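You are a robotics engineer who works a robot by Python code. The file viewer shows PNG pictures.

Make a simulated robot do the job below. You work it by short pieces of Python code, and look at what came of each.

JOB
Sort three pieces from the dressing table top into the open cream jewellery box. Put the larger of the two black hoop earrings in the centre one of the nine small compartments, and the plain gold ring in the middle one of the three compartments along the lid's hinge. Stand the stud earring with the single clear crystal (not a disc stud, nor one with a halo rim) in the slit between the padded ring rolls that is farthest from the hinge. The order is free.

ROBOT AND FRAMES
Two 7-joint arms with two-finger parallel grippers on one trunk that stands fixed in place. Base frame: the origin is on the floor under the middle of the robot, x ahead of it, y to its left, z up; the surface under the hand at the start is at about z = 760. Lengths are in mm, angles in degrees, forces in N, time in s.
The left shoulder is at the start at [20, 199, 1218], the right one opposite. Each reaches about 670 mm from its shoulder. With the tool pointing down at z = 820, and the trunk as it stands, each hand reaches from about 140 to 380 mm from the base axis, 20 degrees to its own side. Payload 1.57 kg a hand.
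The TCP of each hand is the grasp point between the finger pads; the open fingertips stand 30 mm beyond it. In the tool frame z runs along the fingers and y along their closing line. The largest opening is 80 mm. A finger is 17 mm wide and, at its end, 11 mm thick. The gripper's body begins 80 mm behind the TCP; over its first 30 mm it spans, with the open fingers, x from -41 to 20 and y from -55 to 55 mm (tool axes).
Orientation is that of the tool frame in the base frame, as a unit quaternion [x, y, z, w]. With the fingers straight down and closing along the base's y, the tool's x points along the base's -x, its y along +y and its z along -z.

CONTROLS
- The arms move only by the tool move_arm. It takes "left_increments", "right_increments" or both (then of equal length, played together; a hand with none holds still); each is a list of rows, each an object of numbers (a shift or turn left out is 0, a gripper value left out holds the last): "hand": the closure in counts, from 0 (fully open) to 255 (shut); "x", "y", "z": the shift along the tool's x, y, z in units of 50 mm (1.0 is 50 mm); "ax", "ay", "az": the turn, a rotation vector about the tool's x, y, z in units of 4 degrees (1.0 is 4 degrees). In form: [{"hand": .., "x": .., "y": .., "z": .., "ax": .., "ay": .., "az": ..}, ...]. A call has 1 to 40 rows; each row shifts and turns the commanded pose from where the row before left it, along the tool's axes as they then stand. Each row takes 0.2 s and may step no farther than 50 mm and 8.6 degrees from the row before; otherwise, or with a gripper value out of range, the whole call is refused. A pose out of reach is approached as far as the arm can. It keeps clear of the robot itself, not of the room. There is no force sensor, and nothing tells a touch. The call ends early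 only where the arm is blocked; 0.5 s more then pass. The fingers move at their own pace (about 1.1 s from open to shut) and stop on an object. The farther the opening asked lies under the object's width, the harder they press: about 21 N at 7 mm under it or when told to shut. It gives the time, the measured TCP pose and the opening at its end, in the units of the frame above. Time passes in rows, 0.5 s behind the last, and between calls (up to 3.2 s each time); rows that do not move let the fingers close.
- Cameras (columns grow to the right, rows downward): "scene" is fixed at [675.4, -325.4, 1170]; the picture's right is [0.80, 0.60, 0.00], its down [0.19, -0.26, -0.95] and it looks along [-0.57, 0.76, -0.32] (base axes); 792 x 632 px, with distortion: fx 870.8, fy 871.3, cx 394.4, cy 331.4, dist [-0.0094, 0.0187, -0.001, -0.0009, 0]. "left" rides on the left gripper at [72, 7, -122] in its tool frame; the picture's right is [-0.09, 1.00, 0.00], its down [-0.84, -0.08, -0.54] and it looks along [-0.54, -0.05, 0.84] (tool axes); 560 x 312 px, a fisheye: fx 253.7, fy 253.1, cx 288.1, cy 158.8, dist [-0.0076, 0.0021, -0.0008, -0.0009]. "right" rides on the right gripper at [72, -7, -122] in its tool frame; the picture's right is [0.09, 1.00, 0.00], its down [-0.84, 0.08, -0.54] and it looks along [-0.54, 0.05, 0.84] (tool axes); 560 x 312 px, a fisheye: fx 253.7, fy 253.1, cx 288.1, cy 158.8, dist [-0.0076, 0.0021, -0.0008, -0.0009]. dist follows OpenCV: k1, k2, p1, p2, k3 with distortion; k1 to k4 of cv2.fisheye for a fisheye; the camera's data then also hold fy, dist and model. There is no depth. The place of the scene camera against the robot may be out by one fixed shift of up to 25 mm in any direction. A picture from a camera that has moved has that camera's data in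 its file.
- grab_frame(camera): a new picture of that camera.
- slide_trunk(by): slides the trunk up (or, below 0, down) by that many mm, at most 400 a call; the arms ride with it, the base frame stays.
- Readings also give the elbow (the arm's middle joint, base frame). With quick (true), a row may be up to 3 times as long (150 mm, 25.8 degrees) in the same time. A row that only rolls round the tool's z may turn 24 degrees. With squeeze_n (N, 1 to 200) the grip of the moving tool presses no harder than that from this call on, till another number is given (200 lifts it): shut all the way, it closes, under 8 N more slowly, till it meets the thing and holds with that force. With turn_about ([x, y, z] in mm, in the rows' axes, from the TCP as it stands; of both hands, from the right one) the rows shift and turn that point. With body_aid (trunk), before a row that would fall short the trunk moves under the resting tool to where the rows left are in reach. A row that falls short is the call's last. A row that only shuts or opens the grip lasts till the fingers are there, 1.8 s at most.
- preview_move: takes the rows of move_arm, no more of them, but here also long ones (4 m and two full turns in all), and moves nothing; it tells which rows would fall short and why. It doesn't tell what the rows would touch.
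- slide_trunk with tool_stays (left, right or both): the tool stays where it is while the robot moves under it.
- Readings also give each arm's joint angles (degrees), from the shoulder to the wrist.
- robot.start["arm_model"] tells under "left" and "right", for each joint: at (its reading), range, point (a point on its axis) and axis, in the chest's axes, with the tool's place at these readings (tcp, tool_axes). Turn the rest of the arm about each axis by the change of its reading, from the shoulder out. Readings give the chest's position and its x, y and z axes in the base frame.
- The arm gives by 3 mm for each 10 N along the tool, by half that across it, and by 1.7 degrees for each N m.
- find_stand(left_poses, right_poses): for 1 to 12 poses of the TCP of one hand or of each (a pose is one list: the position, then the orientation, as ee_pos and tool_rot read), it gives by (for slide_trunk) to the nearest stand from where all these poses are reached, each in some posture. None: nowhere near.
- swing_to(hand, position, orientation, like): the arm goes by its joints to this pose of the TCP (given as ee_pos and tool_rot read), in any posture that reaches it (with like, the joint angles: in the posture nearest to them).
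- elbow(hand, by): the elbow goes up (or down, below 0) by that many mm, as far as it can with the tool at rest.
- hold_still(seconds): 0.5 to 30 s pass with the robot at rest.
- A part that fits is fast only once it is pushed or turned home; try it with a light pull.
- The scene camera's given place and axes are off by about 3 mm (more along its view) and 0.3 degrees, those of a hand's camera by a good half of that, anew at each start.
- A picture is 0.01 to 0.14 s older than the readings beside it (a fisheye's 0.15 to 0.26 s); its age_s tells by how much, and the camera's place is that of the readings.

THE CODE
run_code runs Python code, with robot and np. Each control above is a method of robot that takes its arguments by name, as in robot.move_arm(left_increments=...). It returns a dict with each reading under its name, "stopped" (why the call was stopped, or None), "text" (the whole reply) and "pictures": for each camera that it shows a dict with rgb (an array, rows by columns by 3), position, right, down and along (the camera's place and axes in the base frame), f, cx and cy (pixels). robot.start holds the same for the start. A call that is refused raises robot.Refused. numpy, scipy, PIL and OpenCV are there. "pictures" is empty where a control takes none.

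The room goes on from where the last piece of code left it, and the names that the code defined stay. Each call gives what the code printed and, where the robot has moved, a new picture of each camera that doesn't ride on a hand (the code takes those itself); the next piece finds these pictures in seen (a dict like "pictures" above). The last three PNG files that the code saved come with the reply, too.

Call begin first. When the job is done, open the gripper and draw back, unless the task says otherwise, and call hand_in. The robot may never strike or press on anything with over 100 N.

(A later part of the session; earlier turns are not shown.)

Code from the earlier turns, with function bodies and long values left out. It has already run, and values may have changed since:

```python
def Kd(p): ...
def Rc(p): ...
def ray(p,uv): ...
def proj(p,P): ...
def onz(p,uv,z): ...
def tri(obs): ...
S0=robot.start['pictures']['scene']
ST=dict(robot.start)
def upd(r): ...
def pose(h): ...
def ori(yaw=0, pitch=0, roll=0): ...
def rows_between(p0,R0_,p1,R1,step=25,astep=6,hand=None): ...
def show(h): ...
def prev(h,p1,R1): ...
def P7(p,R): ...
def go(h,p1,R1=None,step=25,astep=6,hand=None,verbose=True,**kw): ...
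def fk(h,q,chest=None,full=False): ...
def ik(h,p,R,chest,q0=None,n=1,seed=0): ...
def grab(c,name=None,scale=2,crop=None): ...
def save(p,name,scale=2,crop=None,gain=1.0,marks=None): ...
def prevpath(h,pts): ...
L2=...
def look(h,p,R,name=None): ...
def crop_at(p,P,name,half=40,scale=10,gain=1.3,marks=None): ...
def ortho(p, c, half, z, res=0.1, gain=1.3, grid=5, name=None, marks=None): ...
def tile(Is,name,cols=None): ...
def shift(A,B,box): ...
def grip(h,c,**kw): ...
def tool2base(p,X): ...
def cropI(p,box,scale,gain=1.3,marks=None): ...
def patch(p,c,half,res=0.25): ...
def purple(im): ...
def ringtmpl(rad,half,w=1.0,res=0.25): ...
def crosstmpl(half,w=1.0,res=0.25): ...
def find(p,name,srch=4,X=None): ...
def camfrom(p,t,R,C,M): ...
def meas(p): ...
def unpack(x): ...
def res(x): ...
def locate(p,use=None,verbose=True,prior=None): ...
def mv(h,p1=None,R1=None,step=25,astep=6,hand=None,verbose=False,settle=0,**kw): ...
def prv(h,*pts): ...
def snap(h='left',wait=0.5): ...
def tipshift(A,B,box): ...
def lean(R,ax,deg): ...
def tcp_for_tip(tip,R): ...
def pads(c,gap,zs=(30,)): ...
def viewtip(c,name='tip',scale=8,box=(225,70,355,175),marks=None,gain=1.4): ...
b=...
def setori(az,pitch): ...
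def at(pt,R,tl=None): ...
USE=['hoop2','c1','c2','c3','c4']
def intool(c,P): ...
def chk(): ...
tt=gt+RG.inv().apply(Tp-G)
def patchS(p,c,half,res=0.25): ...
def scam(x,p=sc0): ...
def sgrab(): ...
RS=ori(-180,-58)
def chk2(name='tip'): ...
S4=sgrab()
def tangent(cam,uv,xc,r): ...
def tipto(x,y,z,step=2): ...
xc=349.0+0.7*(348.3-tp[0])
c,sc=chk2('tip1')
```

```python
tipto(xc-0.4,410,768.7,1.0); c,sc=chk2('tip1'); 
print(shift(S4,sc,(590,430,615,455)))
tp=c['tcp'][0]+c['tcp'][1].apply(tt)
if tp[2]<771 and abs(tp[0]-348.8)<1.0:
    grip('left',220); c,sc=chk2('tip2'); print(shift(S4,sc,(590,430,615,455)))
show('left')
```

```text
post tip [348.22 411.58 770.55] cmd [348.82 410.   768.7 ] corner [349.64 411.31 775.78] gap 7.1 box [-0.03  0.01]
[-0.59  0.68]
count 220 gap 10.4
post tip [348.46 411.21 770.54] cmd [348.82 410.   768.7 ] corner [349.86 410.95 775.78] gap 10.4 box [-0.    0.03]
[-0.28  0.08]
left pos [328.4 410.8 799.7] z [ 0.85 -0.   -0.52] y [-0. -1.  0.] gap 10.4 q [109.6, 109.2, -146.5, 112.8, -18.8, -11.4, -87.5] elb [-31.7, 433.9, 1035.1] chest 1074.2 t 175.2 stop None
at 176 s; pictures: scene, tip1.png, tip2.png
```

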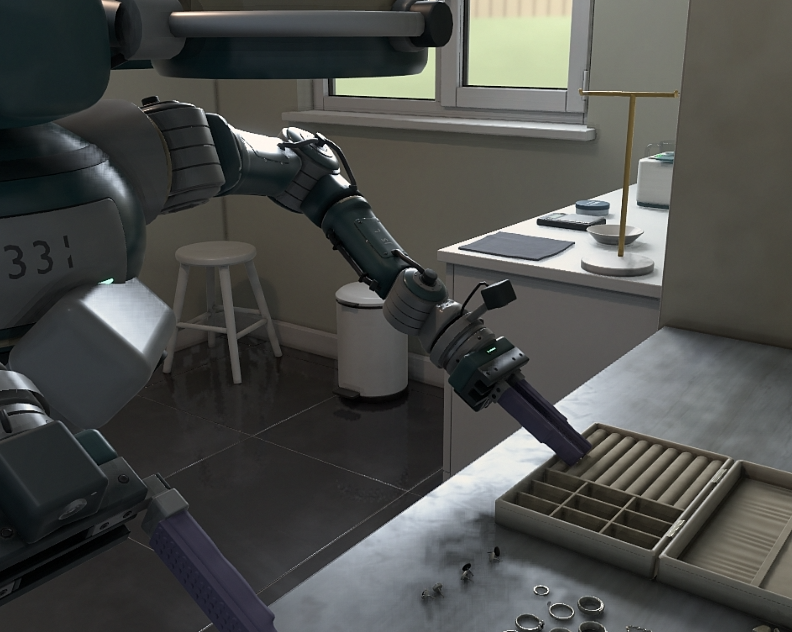

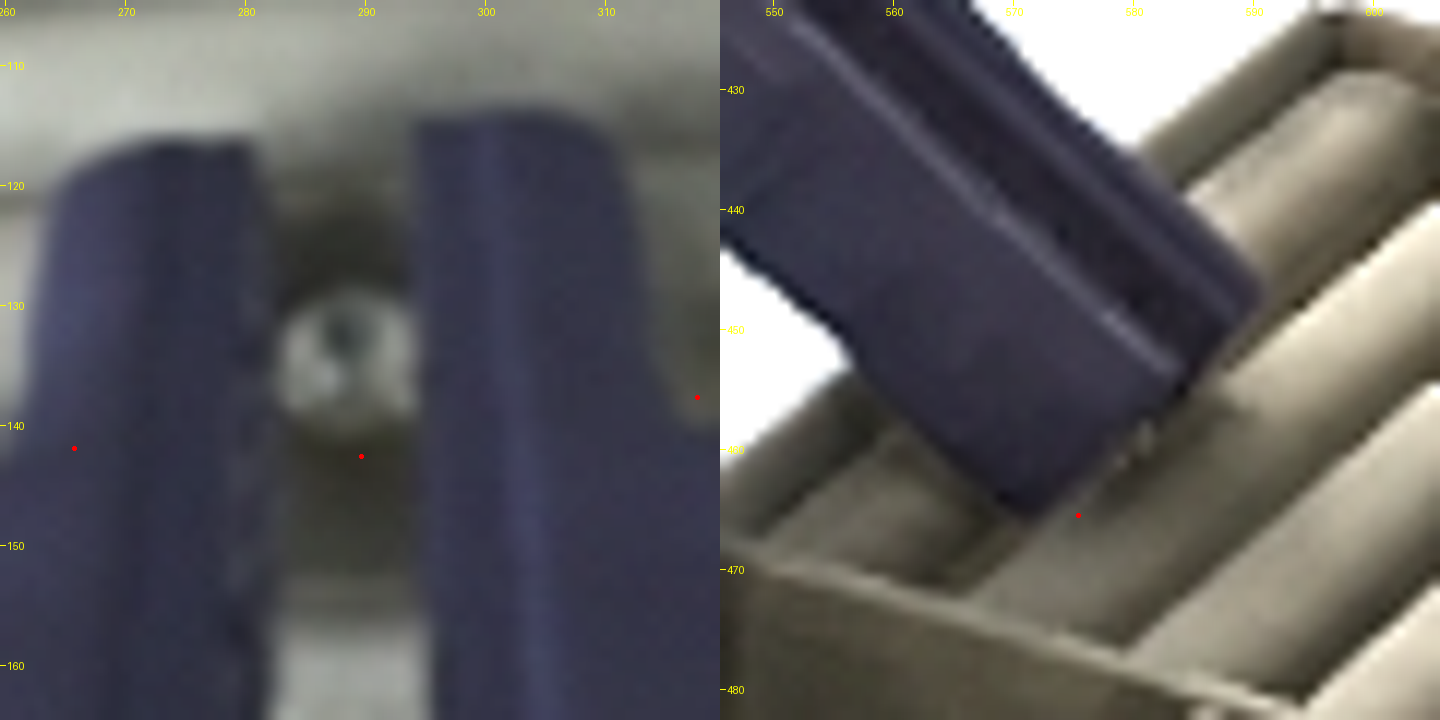

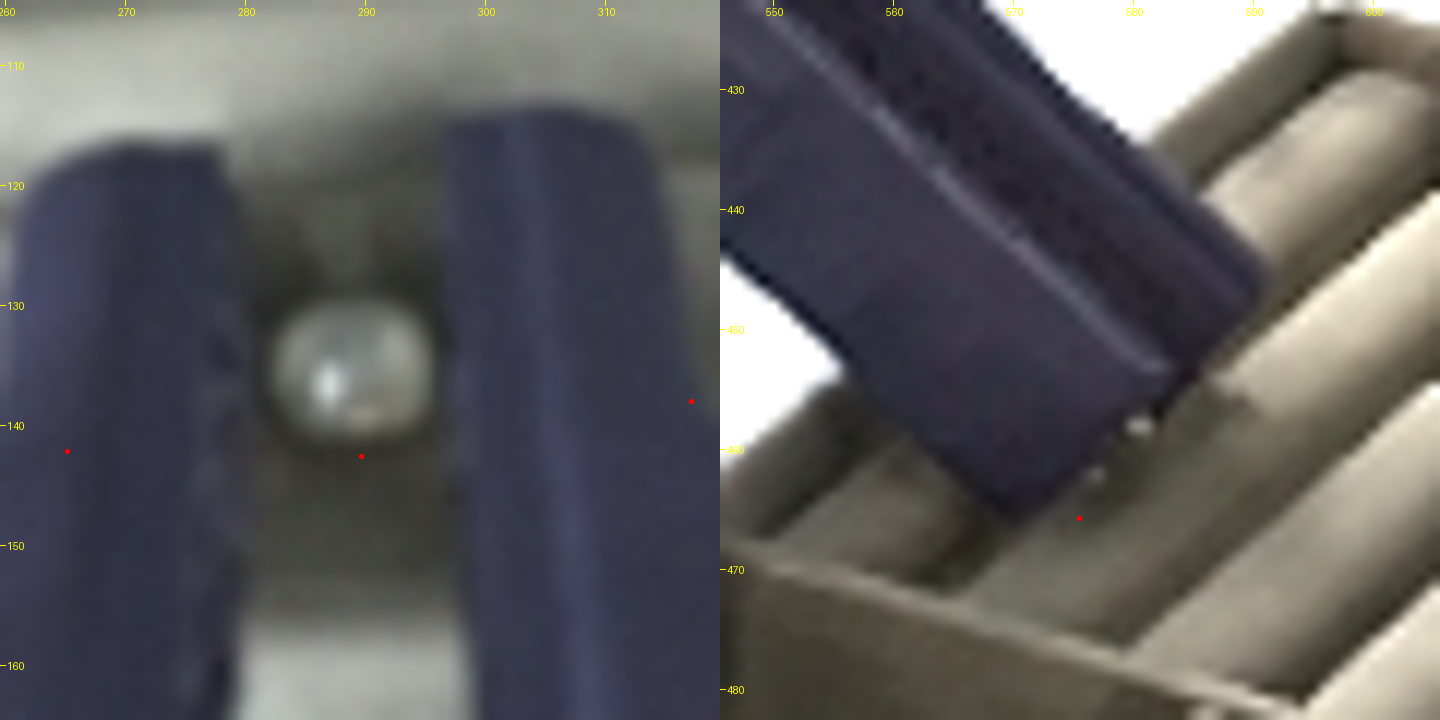

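```python
grip('left',203)
tipto(xc-0.4,410,782,2.0)
tipto(xc-0.4,410,800,5.0)
c=locate(snap(),use=USE); sc=sgrab()
u,v=proj(c,[348.7,411,779]); A=cropI(c,(u-30,v-30,u+30,v+30),12,1.3)
u,v=proj(sc,[348.7,411,779]); B=cropI(sc,(u-20,v-20,u+20,v+20),18,1.5)
tile([A,B],'tip'); Z=[c]
```

```text
count 203 gap 16.4
loc [328.63 409.81 829.47] tip [354.07 409.73 813.56] zax [0.848, -0.003, -0.53] corr [-1.28 -1.42 -0.54] ['c1', 'c2', 'c3', 'c4']
at 180 s; pictures: scene, tip.png
```

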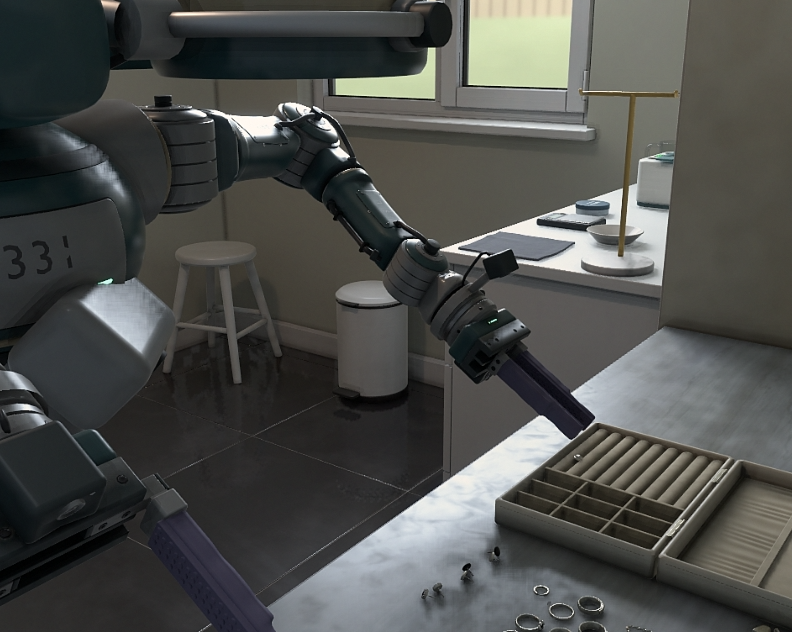

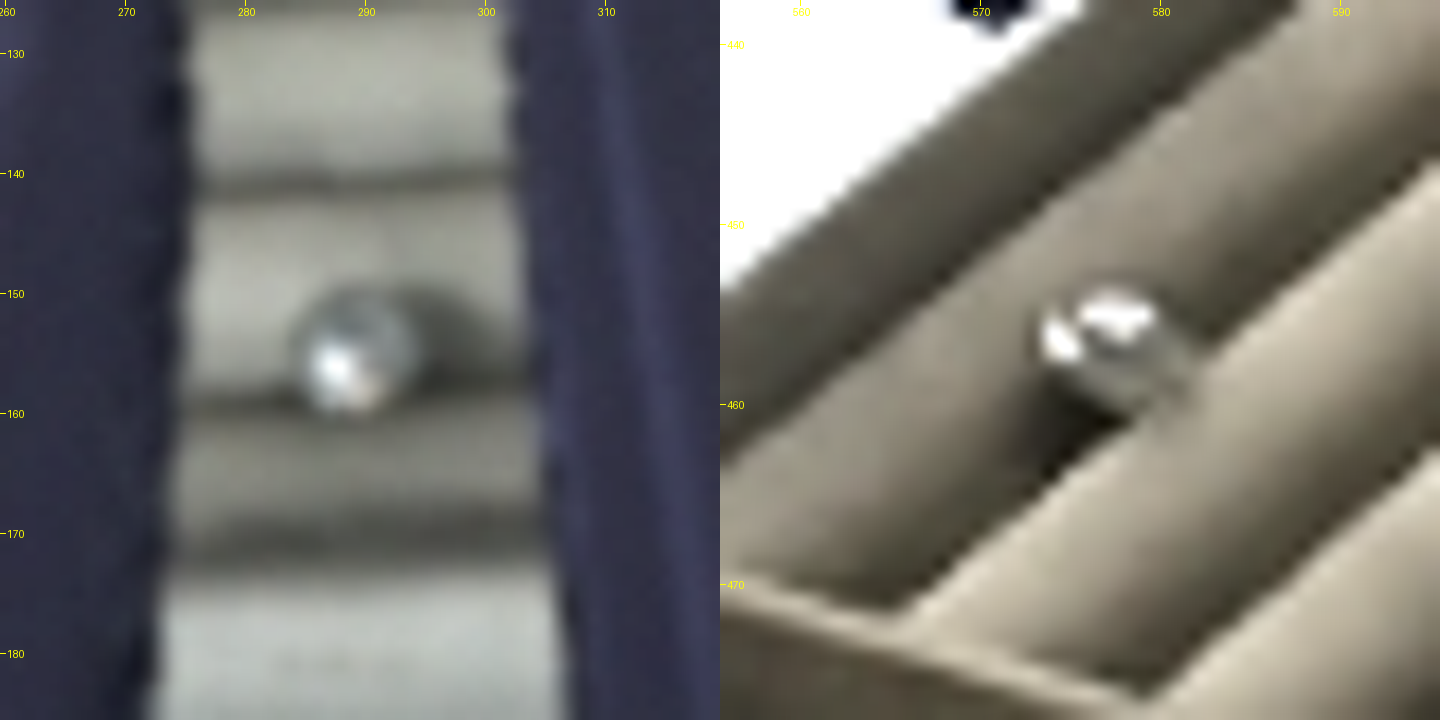

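```python
SP=np.array([349,411,779.])
def sview(c,half=18,scale=14,gain=1.3,marks=None):
    u,v=proj(c,SP); u=int(round(u)); v=max(int(round(v)),half); return cropI(c,(u-half,v-half,u+half,v+half),scale,gain,marks)
mv('left',at([349,410,830],RS),RS,step=10,hand=100)
for pt,R in [([350,370,840],ori(-180,-45)),([355,330,840],ori(-180,-20)),([350,330,840],ori(-170,0))]:
    mv('left',at(pt,R),R,step=15,astep=4)
mv('left',[350,380,850],ori(-90),astep=8)
mv('left',[350,380,850],ori(0),astep=8)
mv('left',[350,380,850],ori(90),astep=8,verbose=True)
for pit in (30,45,55): print(pit,prv('left',([356,440,850],ori(90,pit)),([356,440,835],ori(90,pit))))
```

```text
left pos [349.1 381.1 850.2] z [ 0. -0. -1.] y [-1. -0. -0.] gap 48.2 q [52.1, 61.3, -36.1, 84.3, 70.3, -106.8, 101.9] elb [134.5, 404.4, 1007.2] chest 1068.0 t 194.6 stop None
30 every row is in reach
45 every row is in reach
55 every row is in reach
at 195 s; pictures: scene
```

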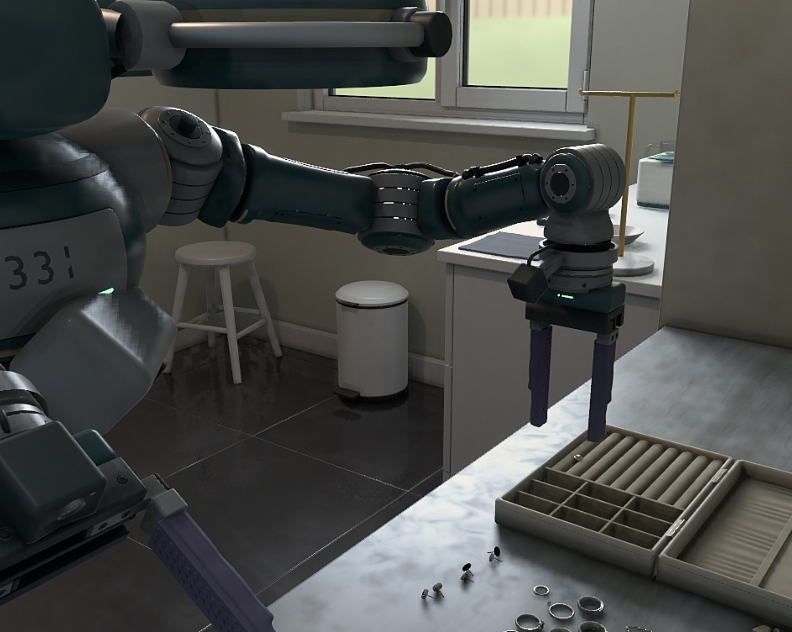

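```python
upd(robot.elbow(hand='left',by=60)); show('left')
t=prv('left',([356,440,850],ori(90,55)),([356,440,835],ori(90,55))); print(t)
if 'every' in t:
    mv('left',[356,440,850],ori(90,55),step=12,astep=4); mv('left',[356,440,835],step=5,verbose=True)
    c=locate(snap(),use=USE); print(c['position']); Z.append(c); save(c,'left')
    sview(c,24,20,1.4,proj(c,np.array([[348.7,411,z] for z in (768,772,788,792)]))).save('tip.png')
```

```text
left pos [349.  380.7 850.5] z [ 0. -0. -1.] y [-1. -0. -0.] gap 48.2 q [80.2, 69.0, -80.3, 84.2, 86.6, -90.2, 104.9] elb [130.2, 414.2, 1061.9] chest 1076.4 t 196.6 stop None
every row is in reach
left pos [355.4 439.5 836.4] z [-0.    0.82 -0.57] y [-1. -0. -0.] gap 48.2 q [77.6, 54.1, -99.1, 90.5, 40.1, -107.0, 129.4] elb [178.4, 380.3, 1034.3] chest 1071.0 t 200.8 stop None
loc [355.49 440.66 836.47] tip [355.43 465.19 819.21] zax [-0.002, 0.818, -0.576] corr [0. 0. 0.] []
[349.43 298.83 847.61]
at 201 s; pictures: scene, left.png, tip.png
```

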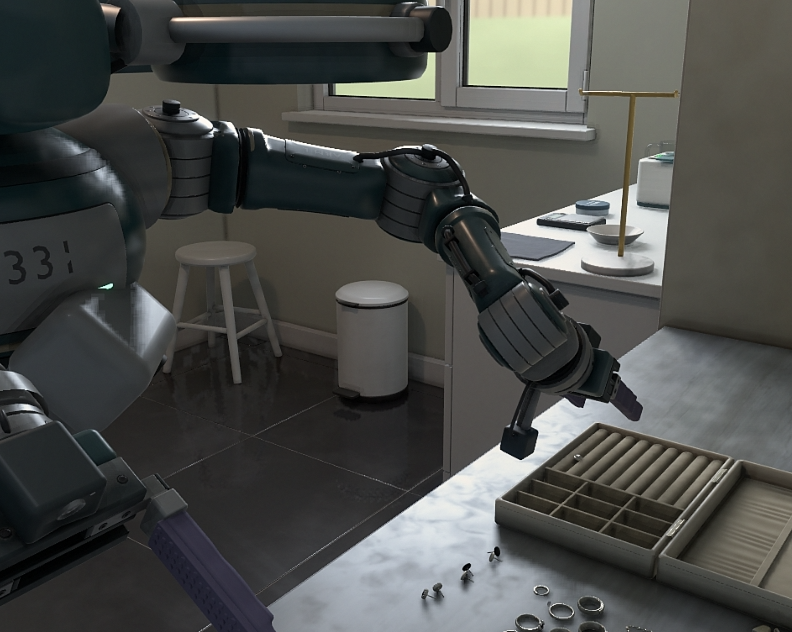

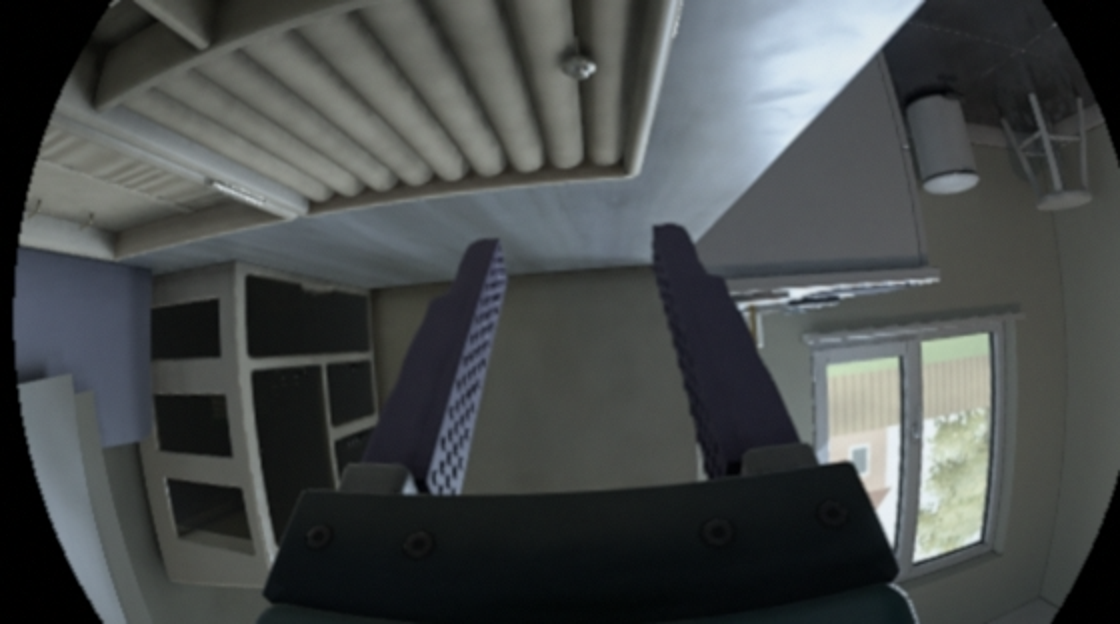

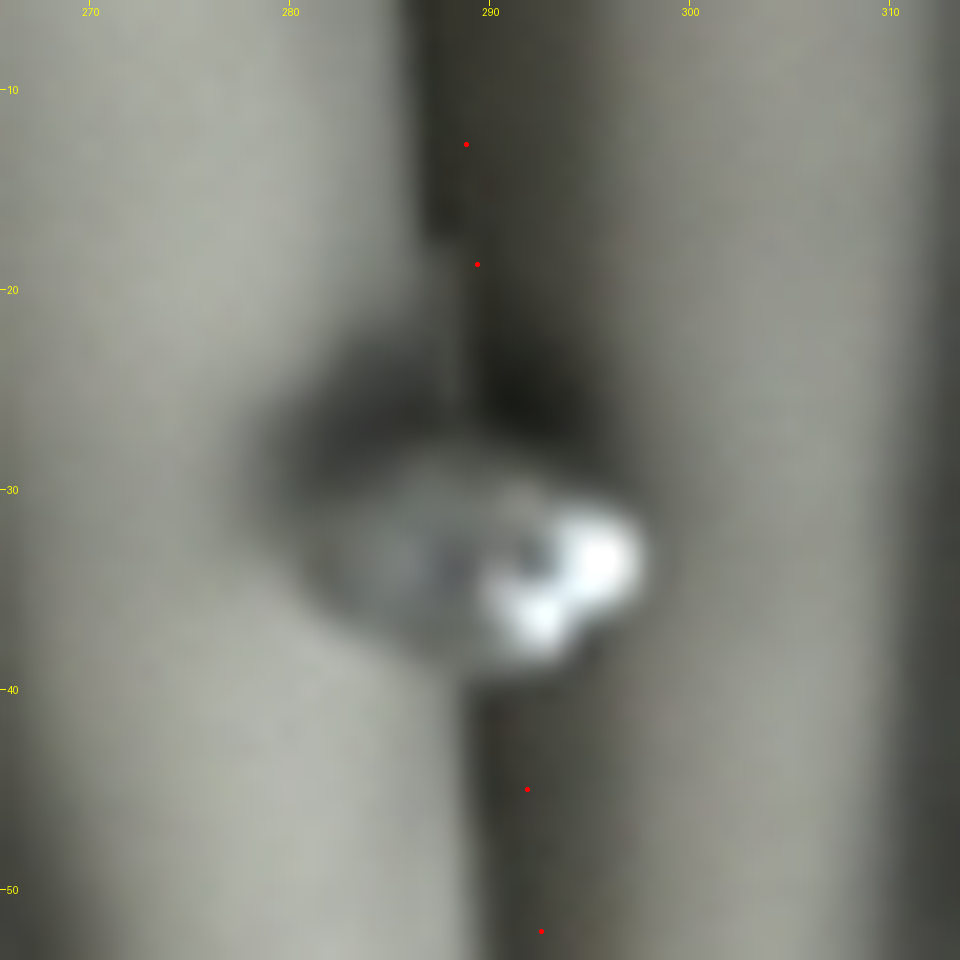

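```python
mv('left',[356,430,855],step=10)
mv('left',[350,400,855],ori(80,10),step=12,astep=5)
t=prv('left',([350,404,855],ori(0,10)),([378,404,855],ori(0,52)),([378,404,836],ori(0,52))); print(t)
if 'every' in t:
    mv('left',[350,404,855],ori(0,10),astep=7); mv('left',[378,404,855],ori(0,52),step=12,astep=4); mv('left',[378,404,836],step=5,verbose=True)
    c=locate(snap(),use=USE); print(c['position']); Z.append(c); save(c,'left')
    sview(c,24,20,1.4,proj(c,np.array([[348.7,411,z] for z in (768,772,788,792)]))).save('tip.png')
```

```text
every row is in reach
left pos [376.8 404.8 837.3] z [ 0.79 -0.   -0.61] y [-0.  1. -0.] gap 48.2 q [69.2, 96.5, -97.5, 112.1, 32.5, -18.5, 58.3] elb [16.2, 440.1, 1067.5] chest 1073.7 t 211.4 stop None
loc [376.48 403.99 837.19] tip [400.1  403.94 818.7 ] zax [0.787, -0.002, -0.616] corr [ 0.08 -0.16  0.12] ['c1', 'c2', 'c3', 'c4']
[235.41 410.31 855.49]
at 212 s; pictures: scene, left.png, tip.png
```

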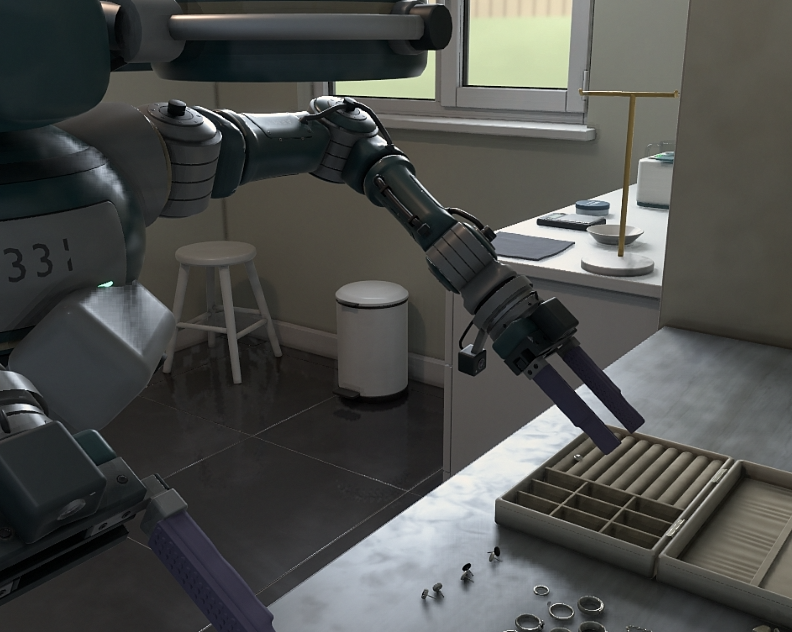

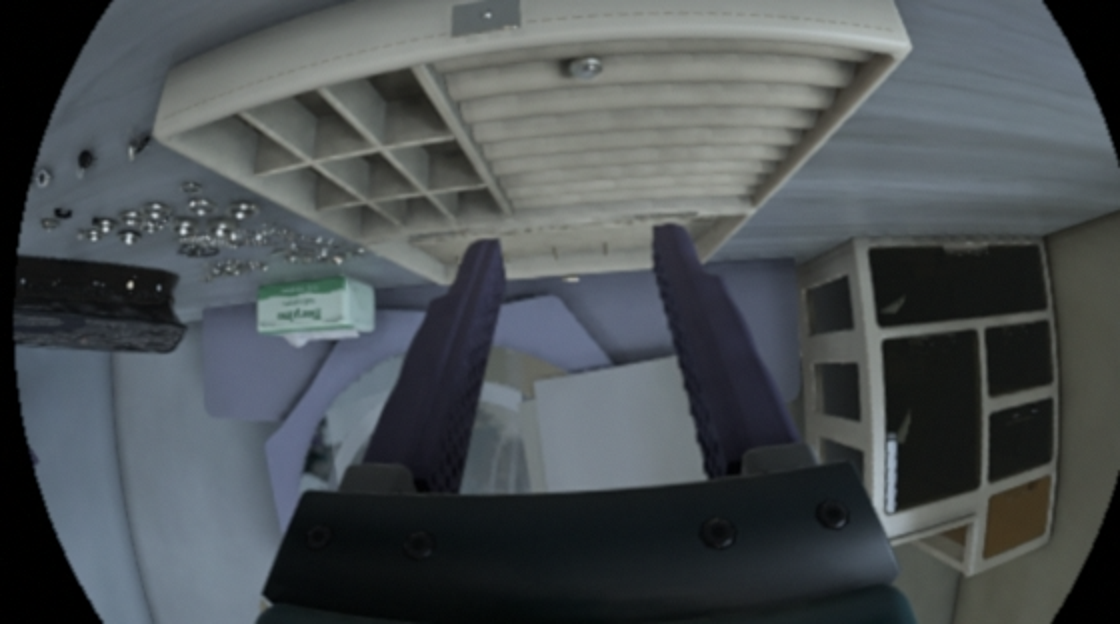

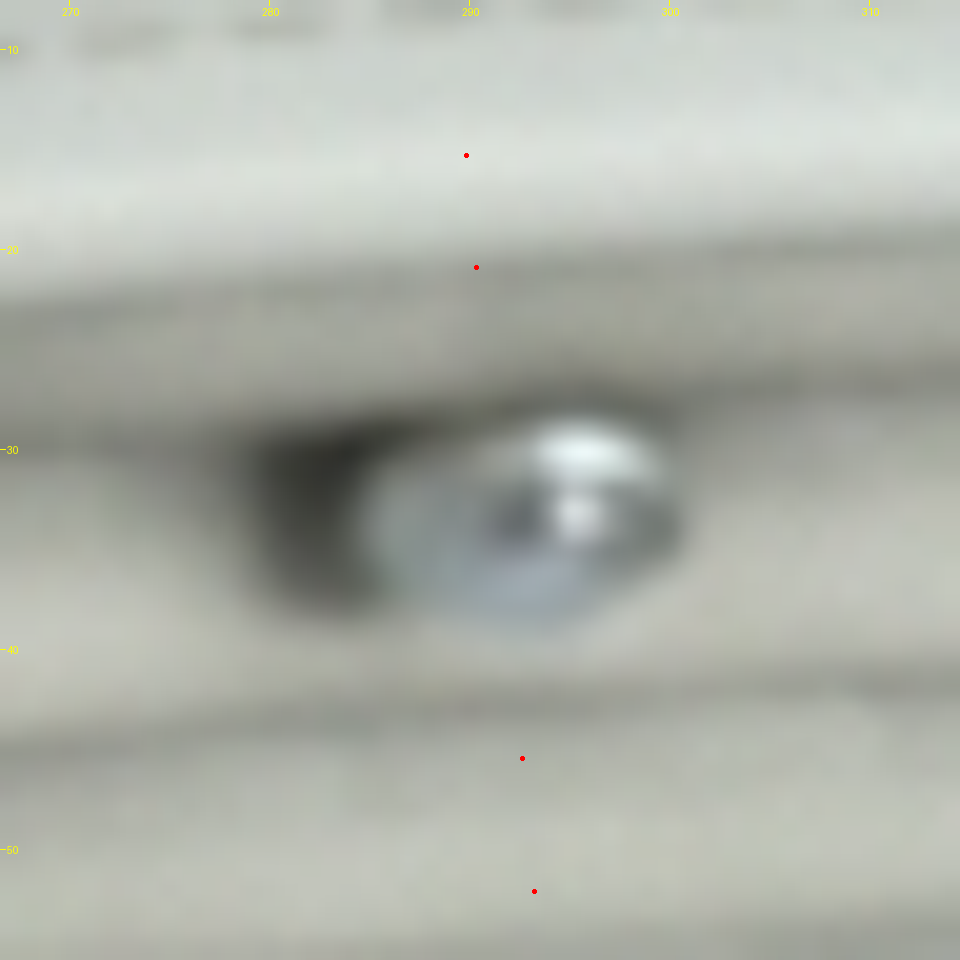

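```python
print(tri([(Z[0],(289,154.7)),(Z[1],(289,33.3)),(Z[2],(292.6,33.6)),(sgrab(),(577.7,457.2))]))
mv('left',[378,404,865],step=10)
mv('left',[420,370,865],ori(0,5),step=15,astep=5,hand=0)
mv('left',[430,335,865],ori(0,8),step=15,verbose=True)
c=locate(snap(),use=USE); ortho(c,(402,392),(85,120),770,res=0.2,grid=0,gain=1.6,name='o'); save(c,'left')
mv('left',[310,260,890],ori(0),step=25,verbose=True)
c2=locate(snap(),use=USE); L2c=locate(L2,use=['hoop2'],verbose=False)
tile([ortho(cc,(420,230),(150,150),762,res=0.4,grid=0,gain=1.4) for cc in (L2c,c2)],'cmp')
```

```text
(array([349.58, 411.81, 780.21]), [array([-0. , -0.3]), array([-0. , -0.5]), array([0.5, 0.3]), array([-0.3, -0. ])])
left pos [428.6 334.6 865.8] z [ 0.14 -0.   -0.99] y [ 0.  1. -0.] gap 80.0 q [85.8, 54.0, -82.2, 71.7, 84.1, -85.7, 17.4] elb [179.2, 377.4, 1062.4] chest 1071.1 t 216.5 stop None
loc [429.38 335.37 866.21] tip [433.46 335.21 836.49] zax [0.136, -0.005, -0.991] corr [ 0.09 -0.12 -0.16] ['c1', 'c2', 'c3', 'c4']
left pos [307.4 262.  891.1] z [-0.  0. -1.] y [-0.  1.  0.] gap 80.0 q [86.8, 65.8, -80.1, 113.8, 91.6, -96.9, 48.0] elb [144.4, 407.3, 1074.2] chest 1075.0 t 218.7 stop None
loc [308.43 260.81 890.68] tip [308.43 260.82 860.68] zax [-0.0, 0.0, -1.0] corr [ 0.98 -1.51  0.52] ['c1', 'c3', 'c4']
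at 219 s; pictures: scene, o.png, left.png, cmp.png
```

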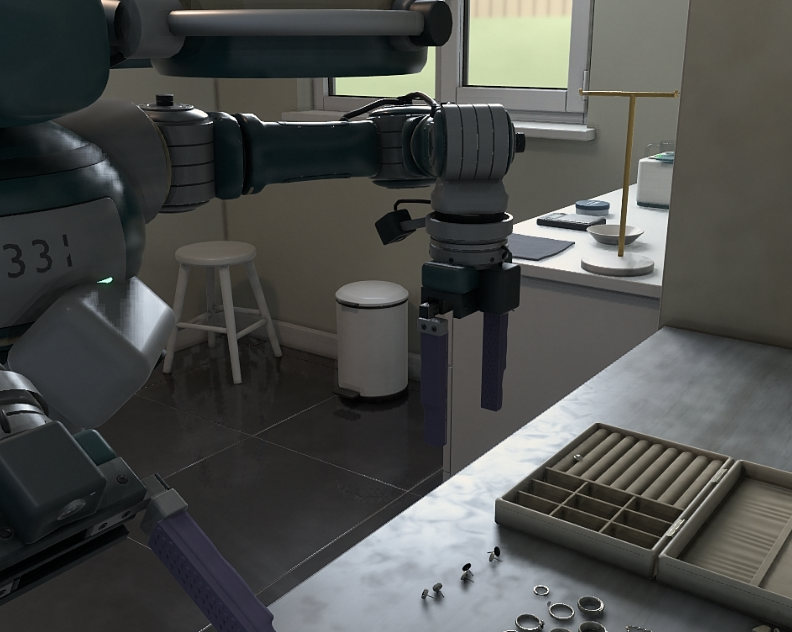

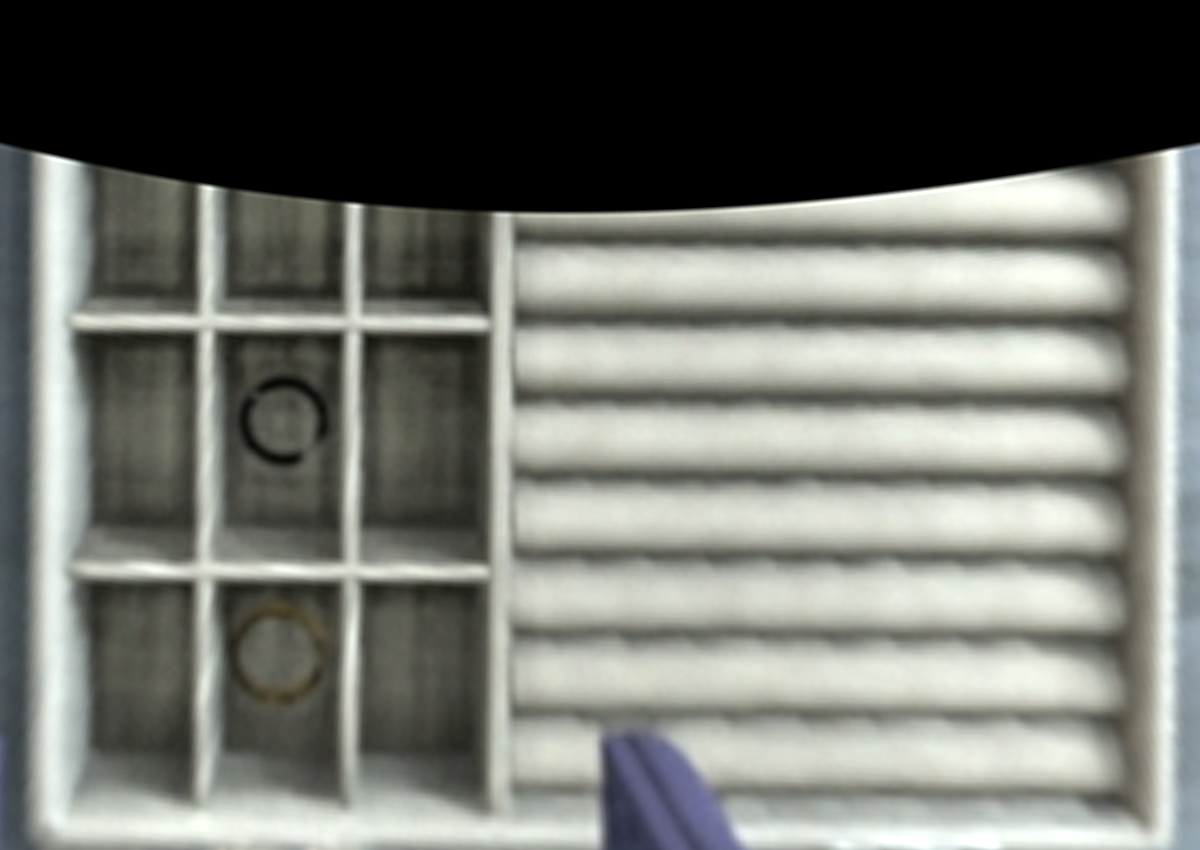

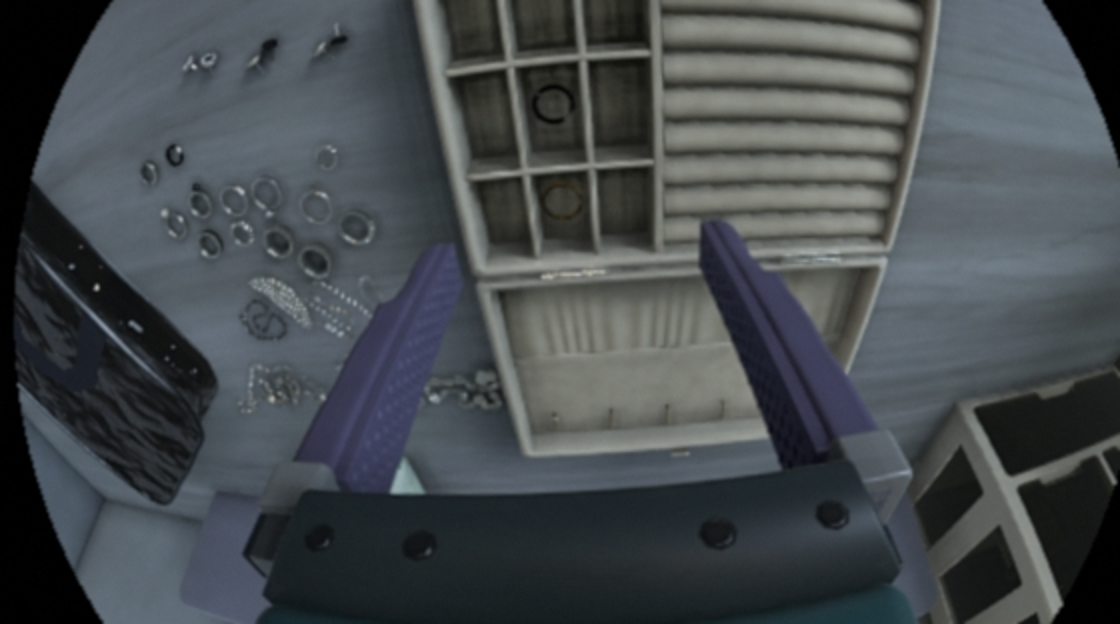

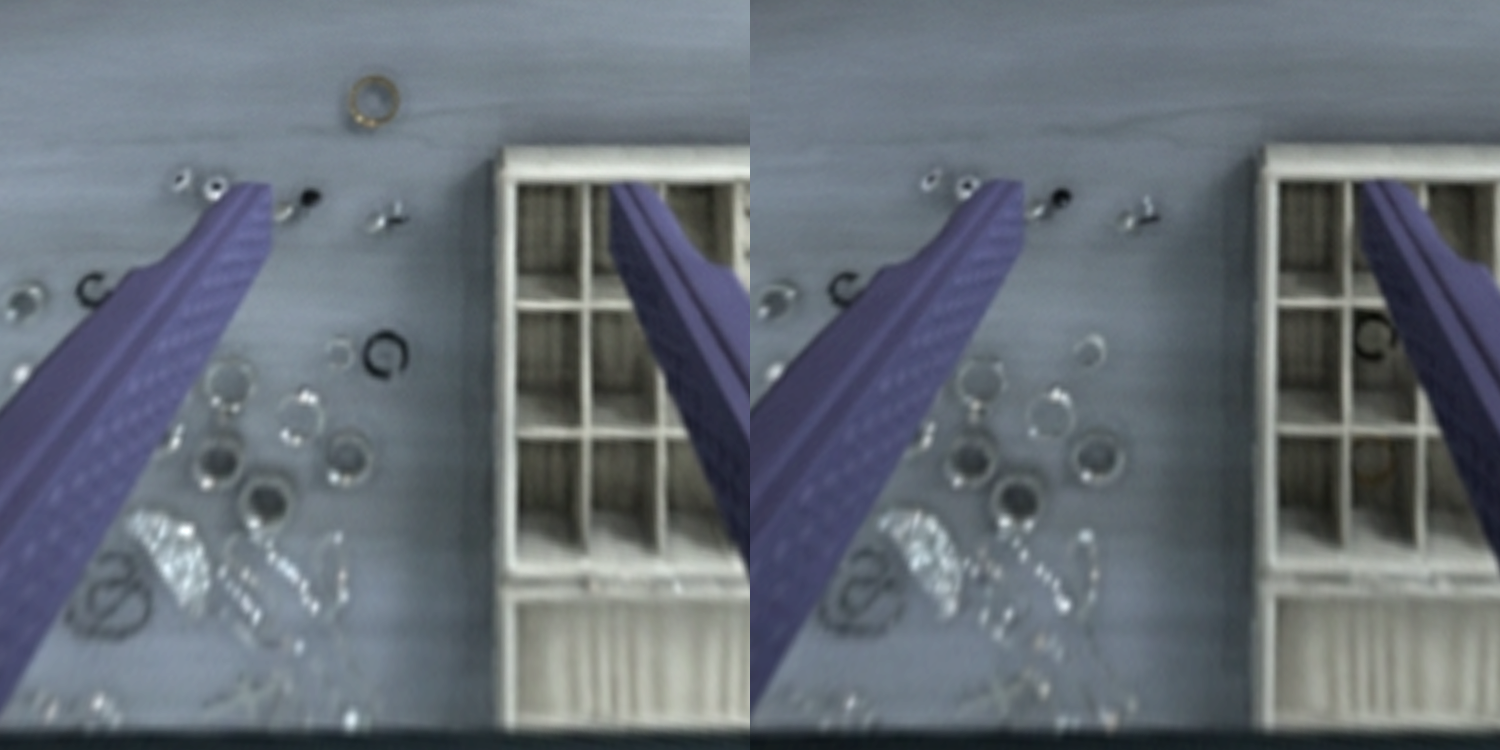

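```python
a=sgrab()
mv('left',[280,290,900],ori(0),verbose=True)
upd(robot.hold_still(seconds=5))
b=sgrab(); print('stud drift px',shift(a,b,(566,446,590,470)),'box vs start px',shift(S0,b,(520,480,600,540)))
cropI(b,(480,410,740,590),5,1.4).save('final.png'); show('right')
```

```text
!! time_s: 220.1
left_ee_pos: [286.7, 282.8, 898.7]
left_tool_rot: [-0.001, 1.0, 0.001, 0.0]
left_finger_gap: 80.0
left_joint angles: [85.8, 72.7, -76.3, 118.2, 93.6, -99.2, 45.7]
left_elbow: [115.5, 419.8, 1071.1]
left hand out of reach, approached as far as the arm can: row 2 (row 2: the arm would meet the robot's body; short by 12.0 mm and 0.0 degrees)
right_ee_pos: [452.2, -168.5, 940.6]
right_tool_rot: [0.0, 0.875, -0.001, 0.485]
right_finger_gap: 79.9
right_joint angles: [76.7, 52.1, -79.8, 125.9, -152.7, 78.1, -103.2]
right_elbow: [184.9, -374.2, 1038.3]
left joints allow a turn about the tool's z of: [210.0, -120.0]
trunk travel left (down, up): [-443.0, 797.0]
chest position: [-0.4, 0.2, 1071.6]
chest axes: [[1.0, 0.0, 0.0], [0.0, 1.0, -0.0001], [0.0, 0.0001, 1.0]]
left pos [286.7 282.8 898.7] z [-0.  0. -1.] y [-0.  1.  0.] gap 80.0 q [85.8, 72.7, -76.3, 118.2, 93.6, -99.2, 45.7] elb [115.5, 419.8, 1071.1] chest 1071.6 t 220.1 stop None
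Traceback (most recent call last):
  File "code61", line 3, in <module>
    mv('left',[280,290,900],ori(0),verbose=True)
    ~~^^^^^^^^^^^^^^^^^^^^^^^^^^^^^^^^^^^^^^^^^^
  File "code19", line 31, in mv
    if not ok: raise RuntimeError('move fell short')
               ^^^^^^^^^^^^^^^^^^^^^^^^^^^^^^^^^^^^^
RuntimeError: move fell short
at 220 s; pictures: scene
```

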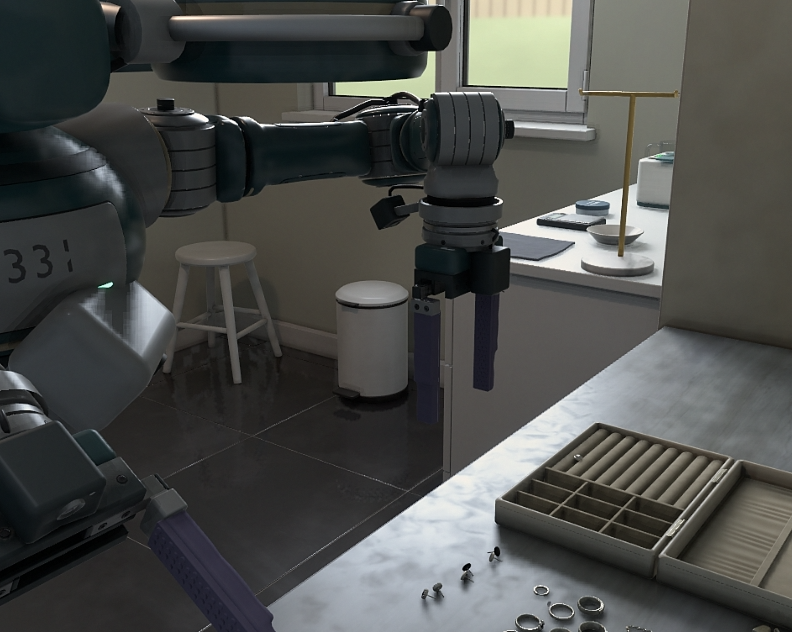

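```python
mv('left',[305,275,885],ori(0),verbose=True)
r=upd(robot.slide_trunk(by=100)); print(r['stopped'],ST['left_ee_pos'],ST['right_ee_pos'])
upd(robot.hold_still(seconds=5))
b=sgrab(); print('stud drift px',shift(a,b,(566,446,590,470)),'box vs start px',shift(S0,b,(520,480,600,540)))
cropI(b,(480,410,740,590),5,1.4).save('final.png')
```

```text
left pos [303.2 272.7 884.2] z [-0.  0. -1.] y [0. 1. 0.] gap 80.0 q [84.0, 68.1, -77.5, 113.9, 90.9, -97.4, 45.7] elb [132.3, 411.2, 1068.8] chest 1071.6 t 220.8 stop None
None [304.5, 274.5, 984.2] [451.8, -169.4, 1039.6]
stud drift px [-0.01  0.  ] box vs start px [ 1.72 -2.2 ]
at 228 s; pictures: scene, final.png
```

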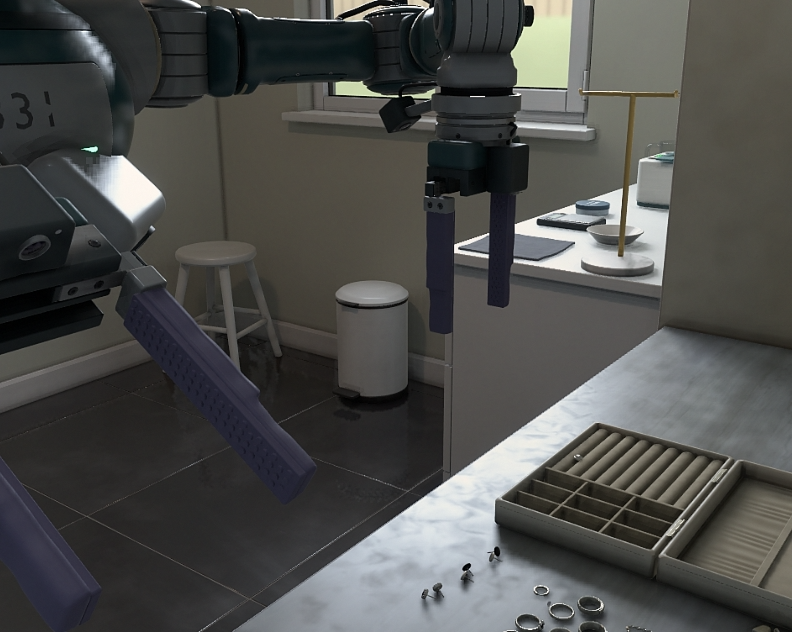

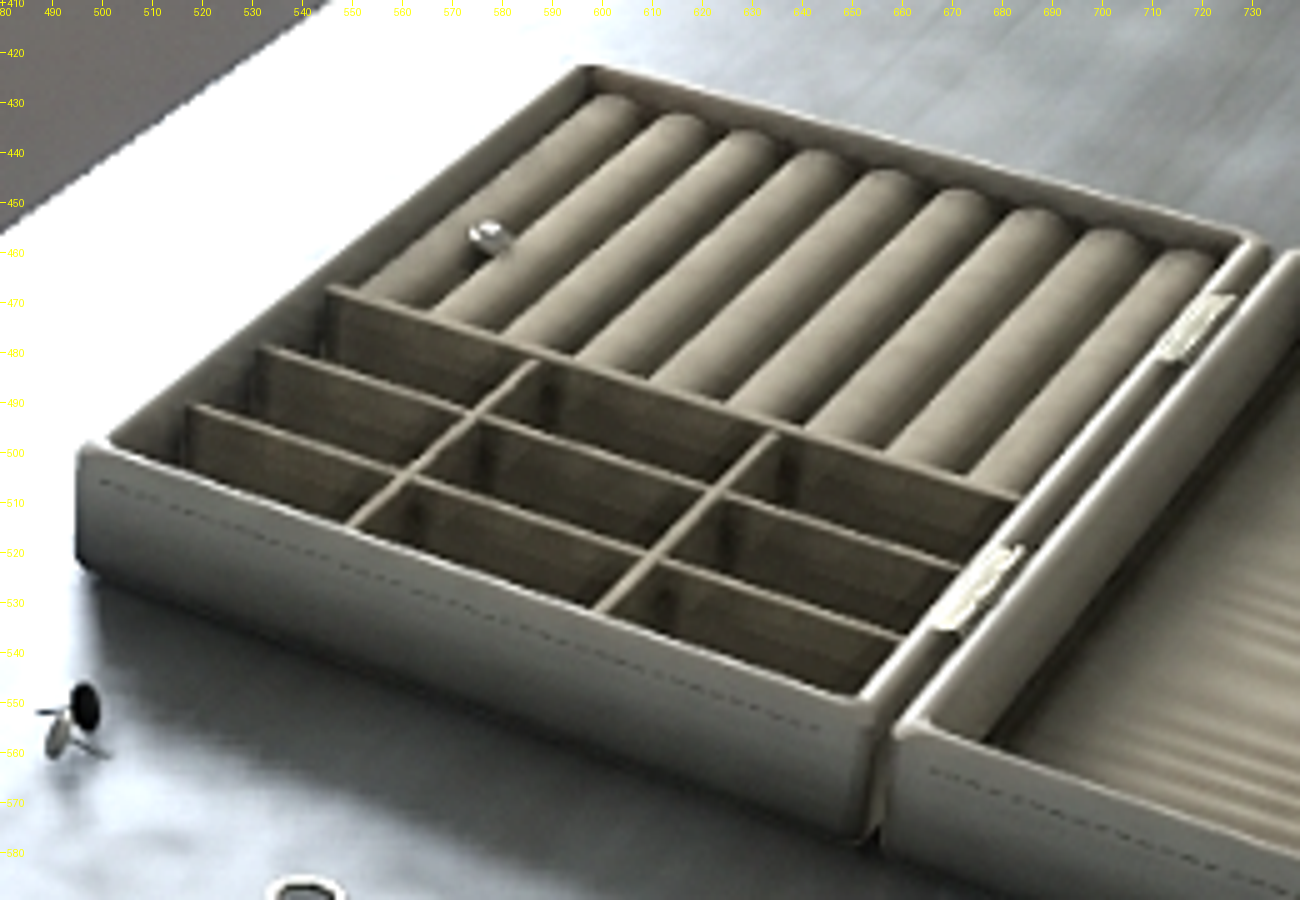

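Request:
hand_in()

```text
Handed in.
```

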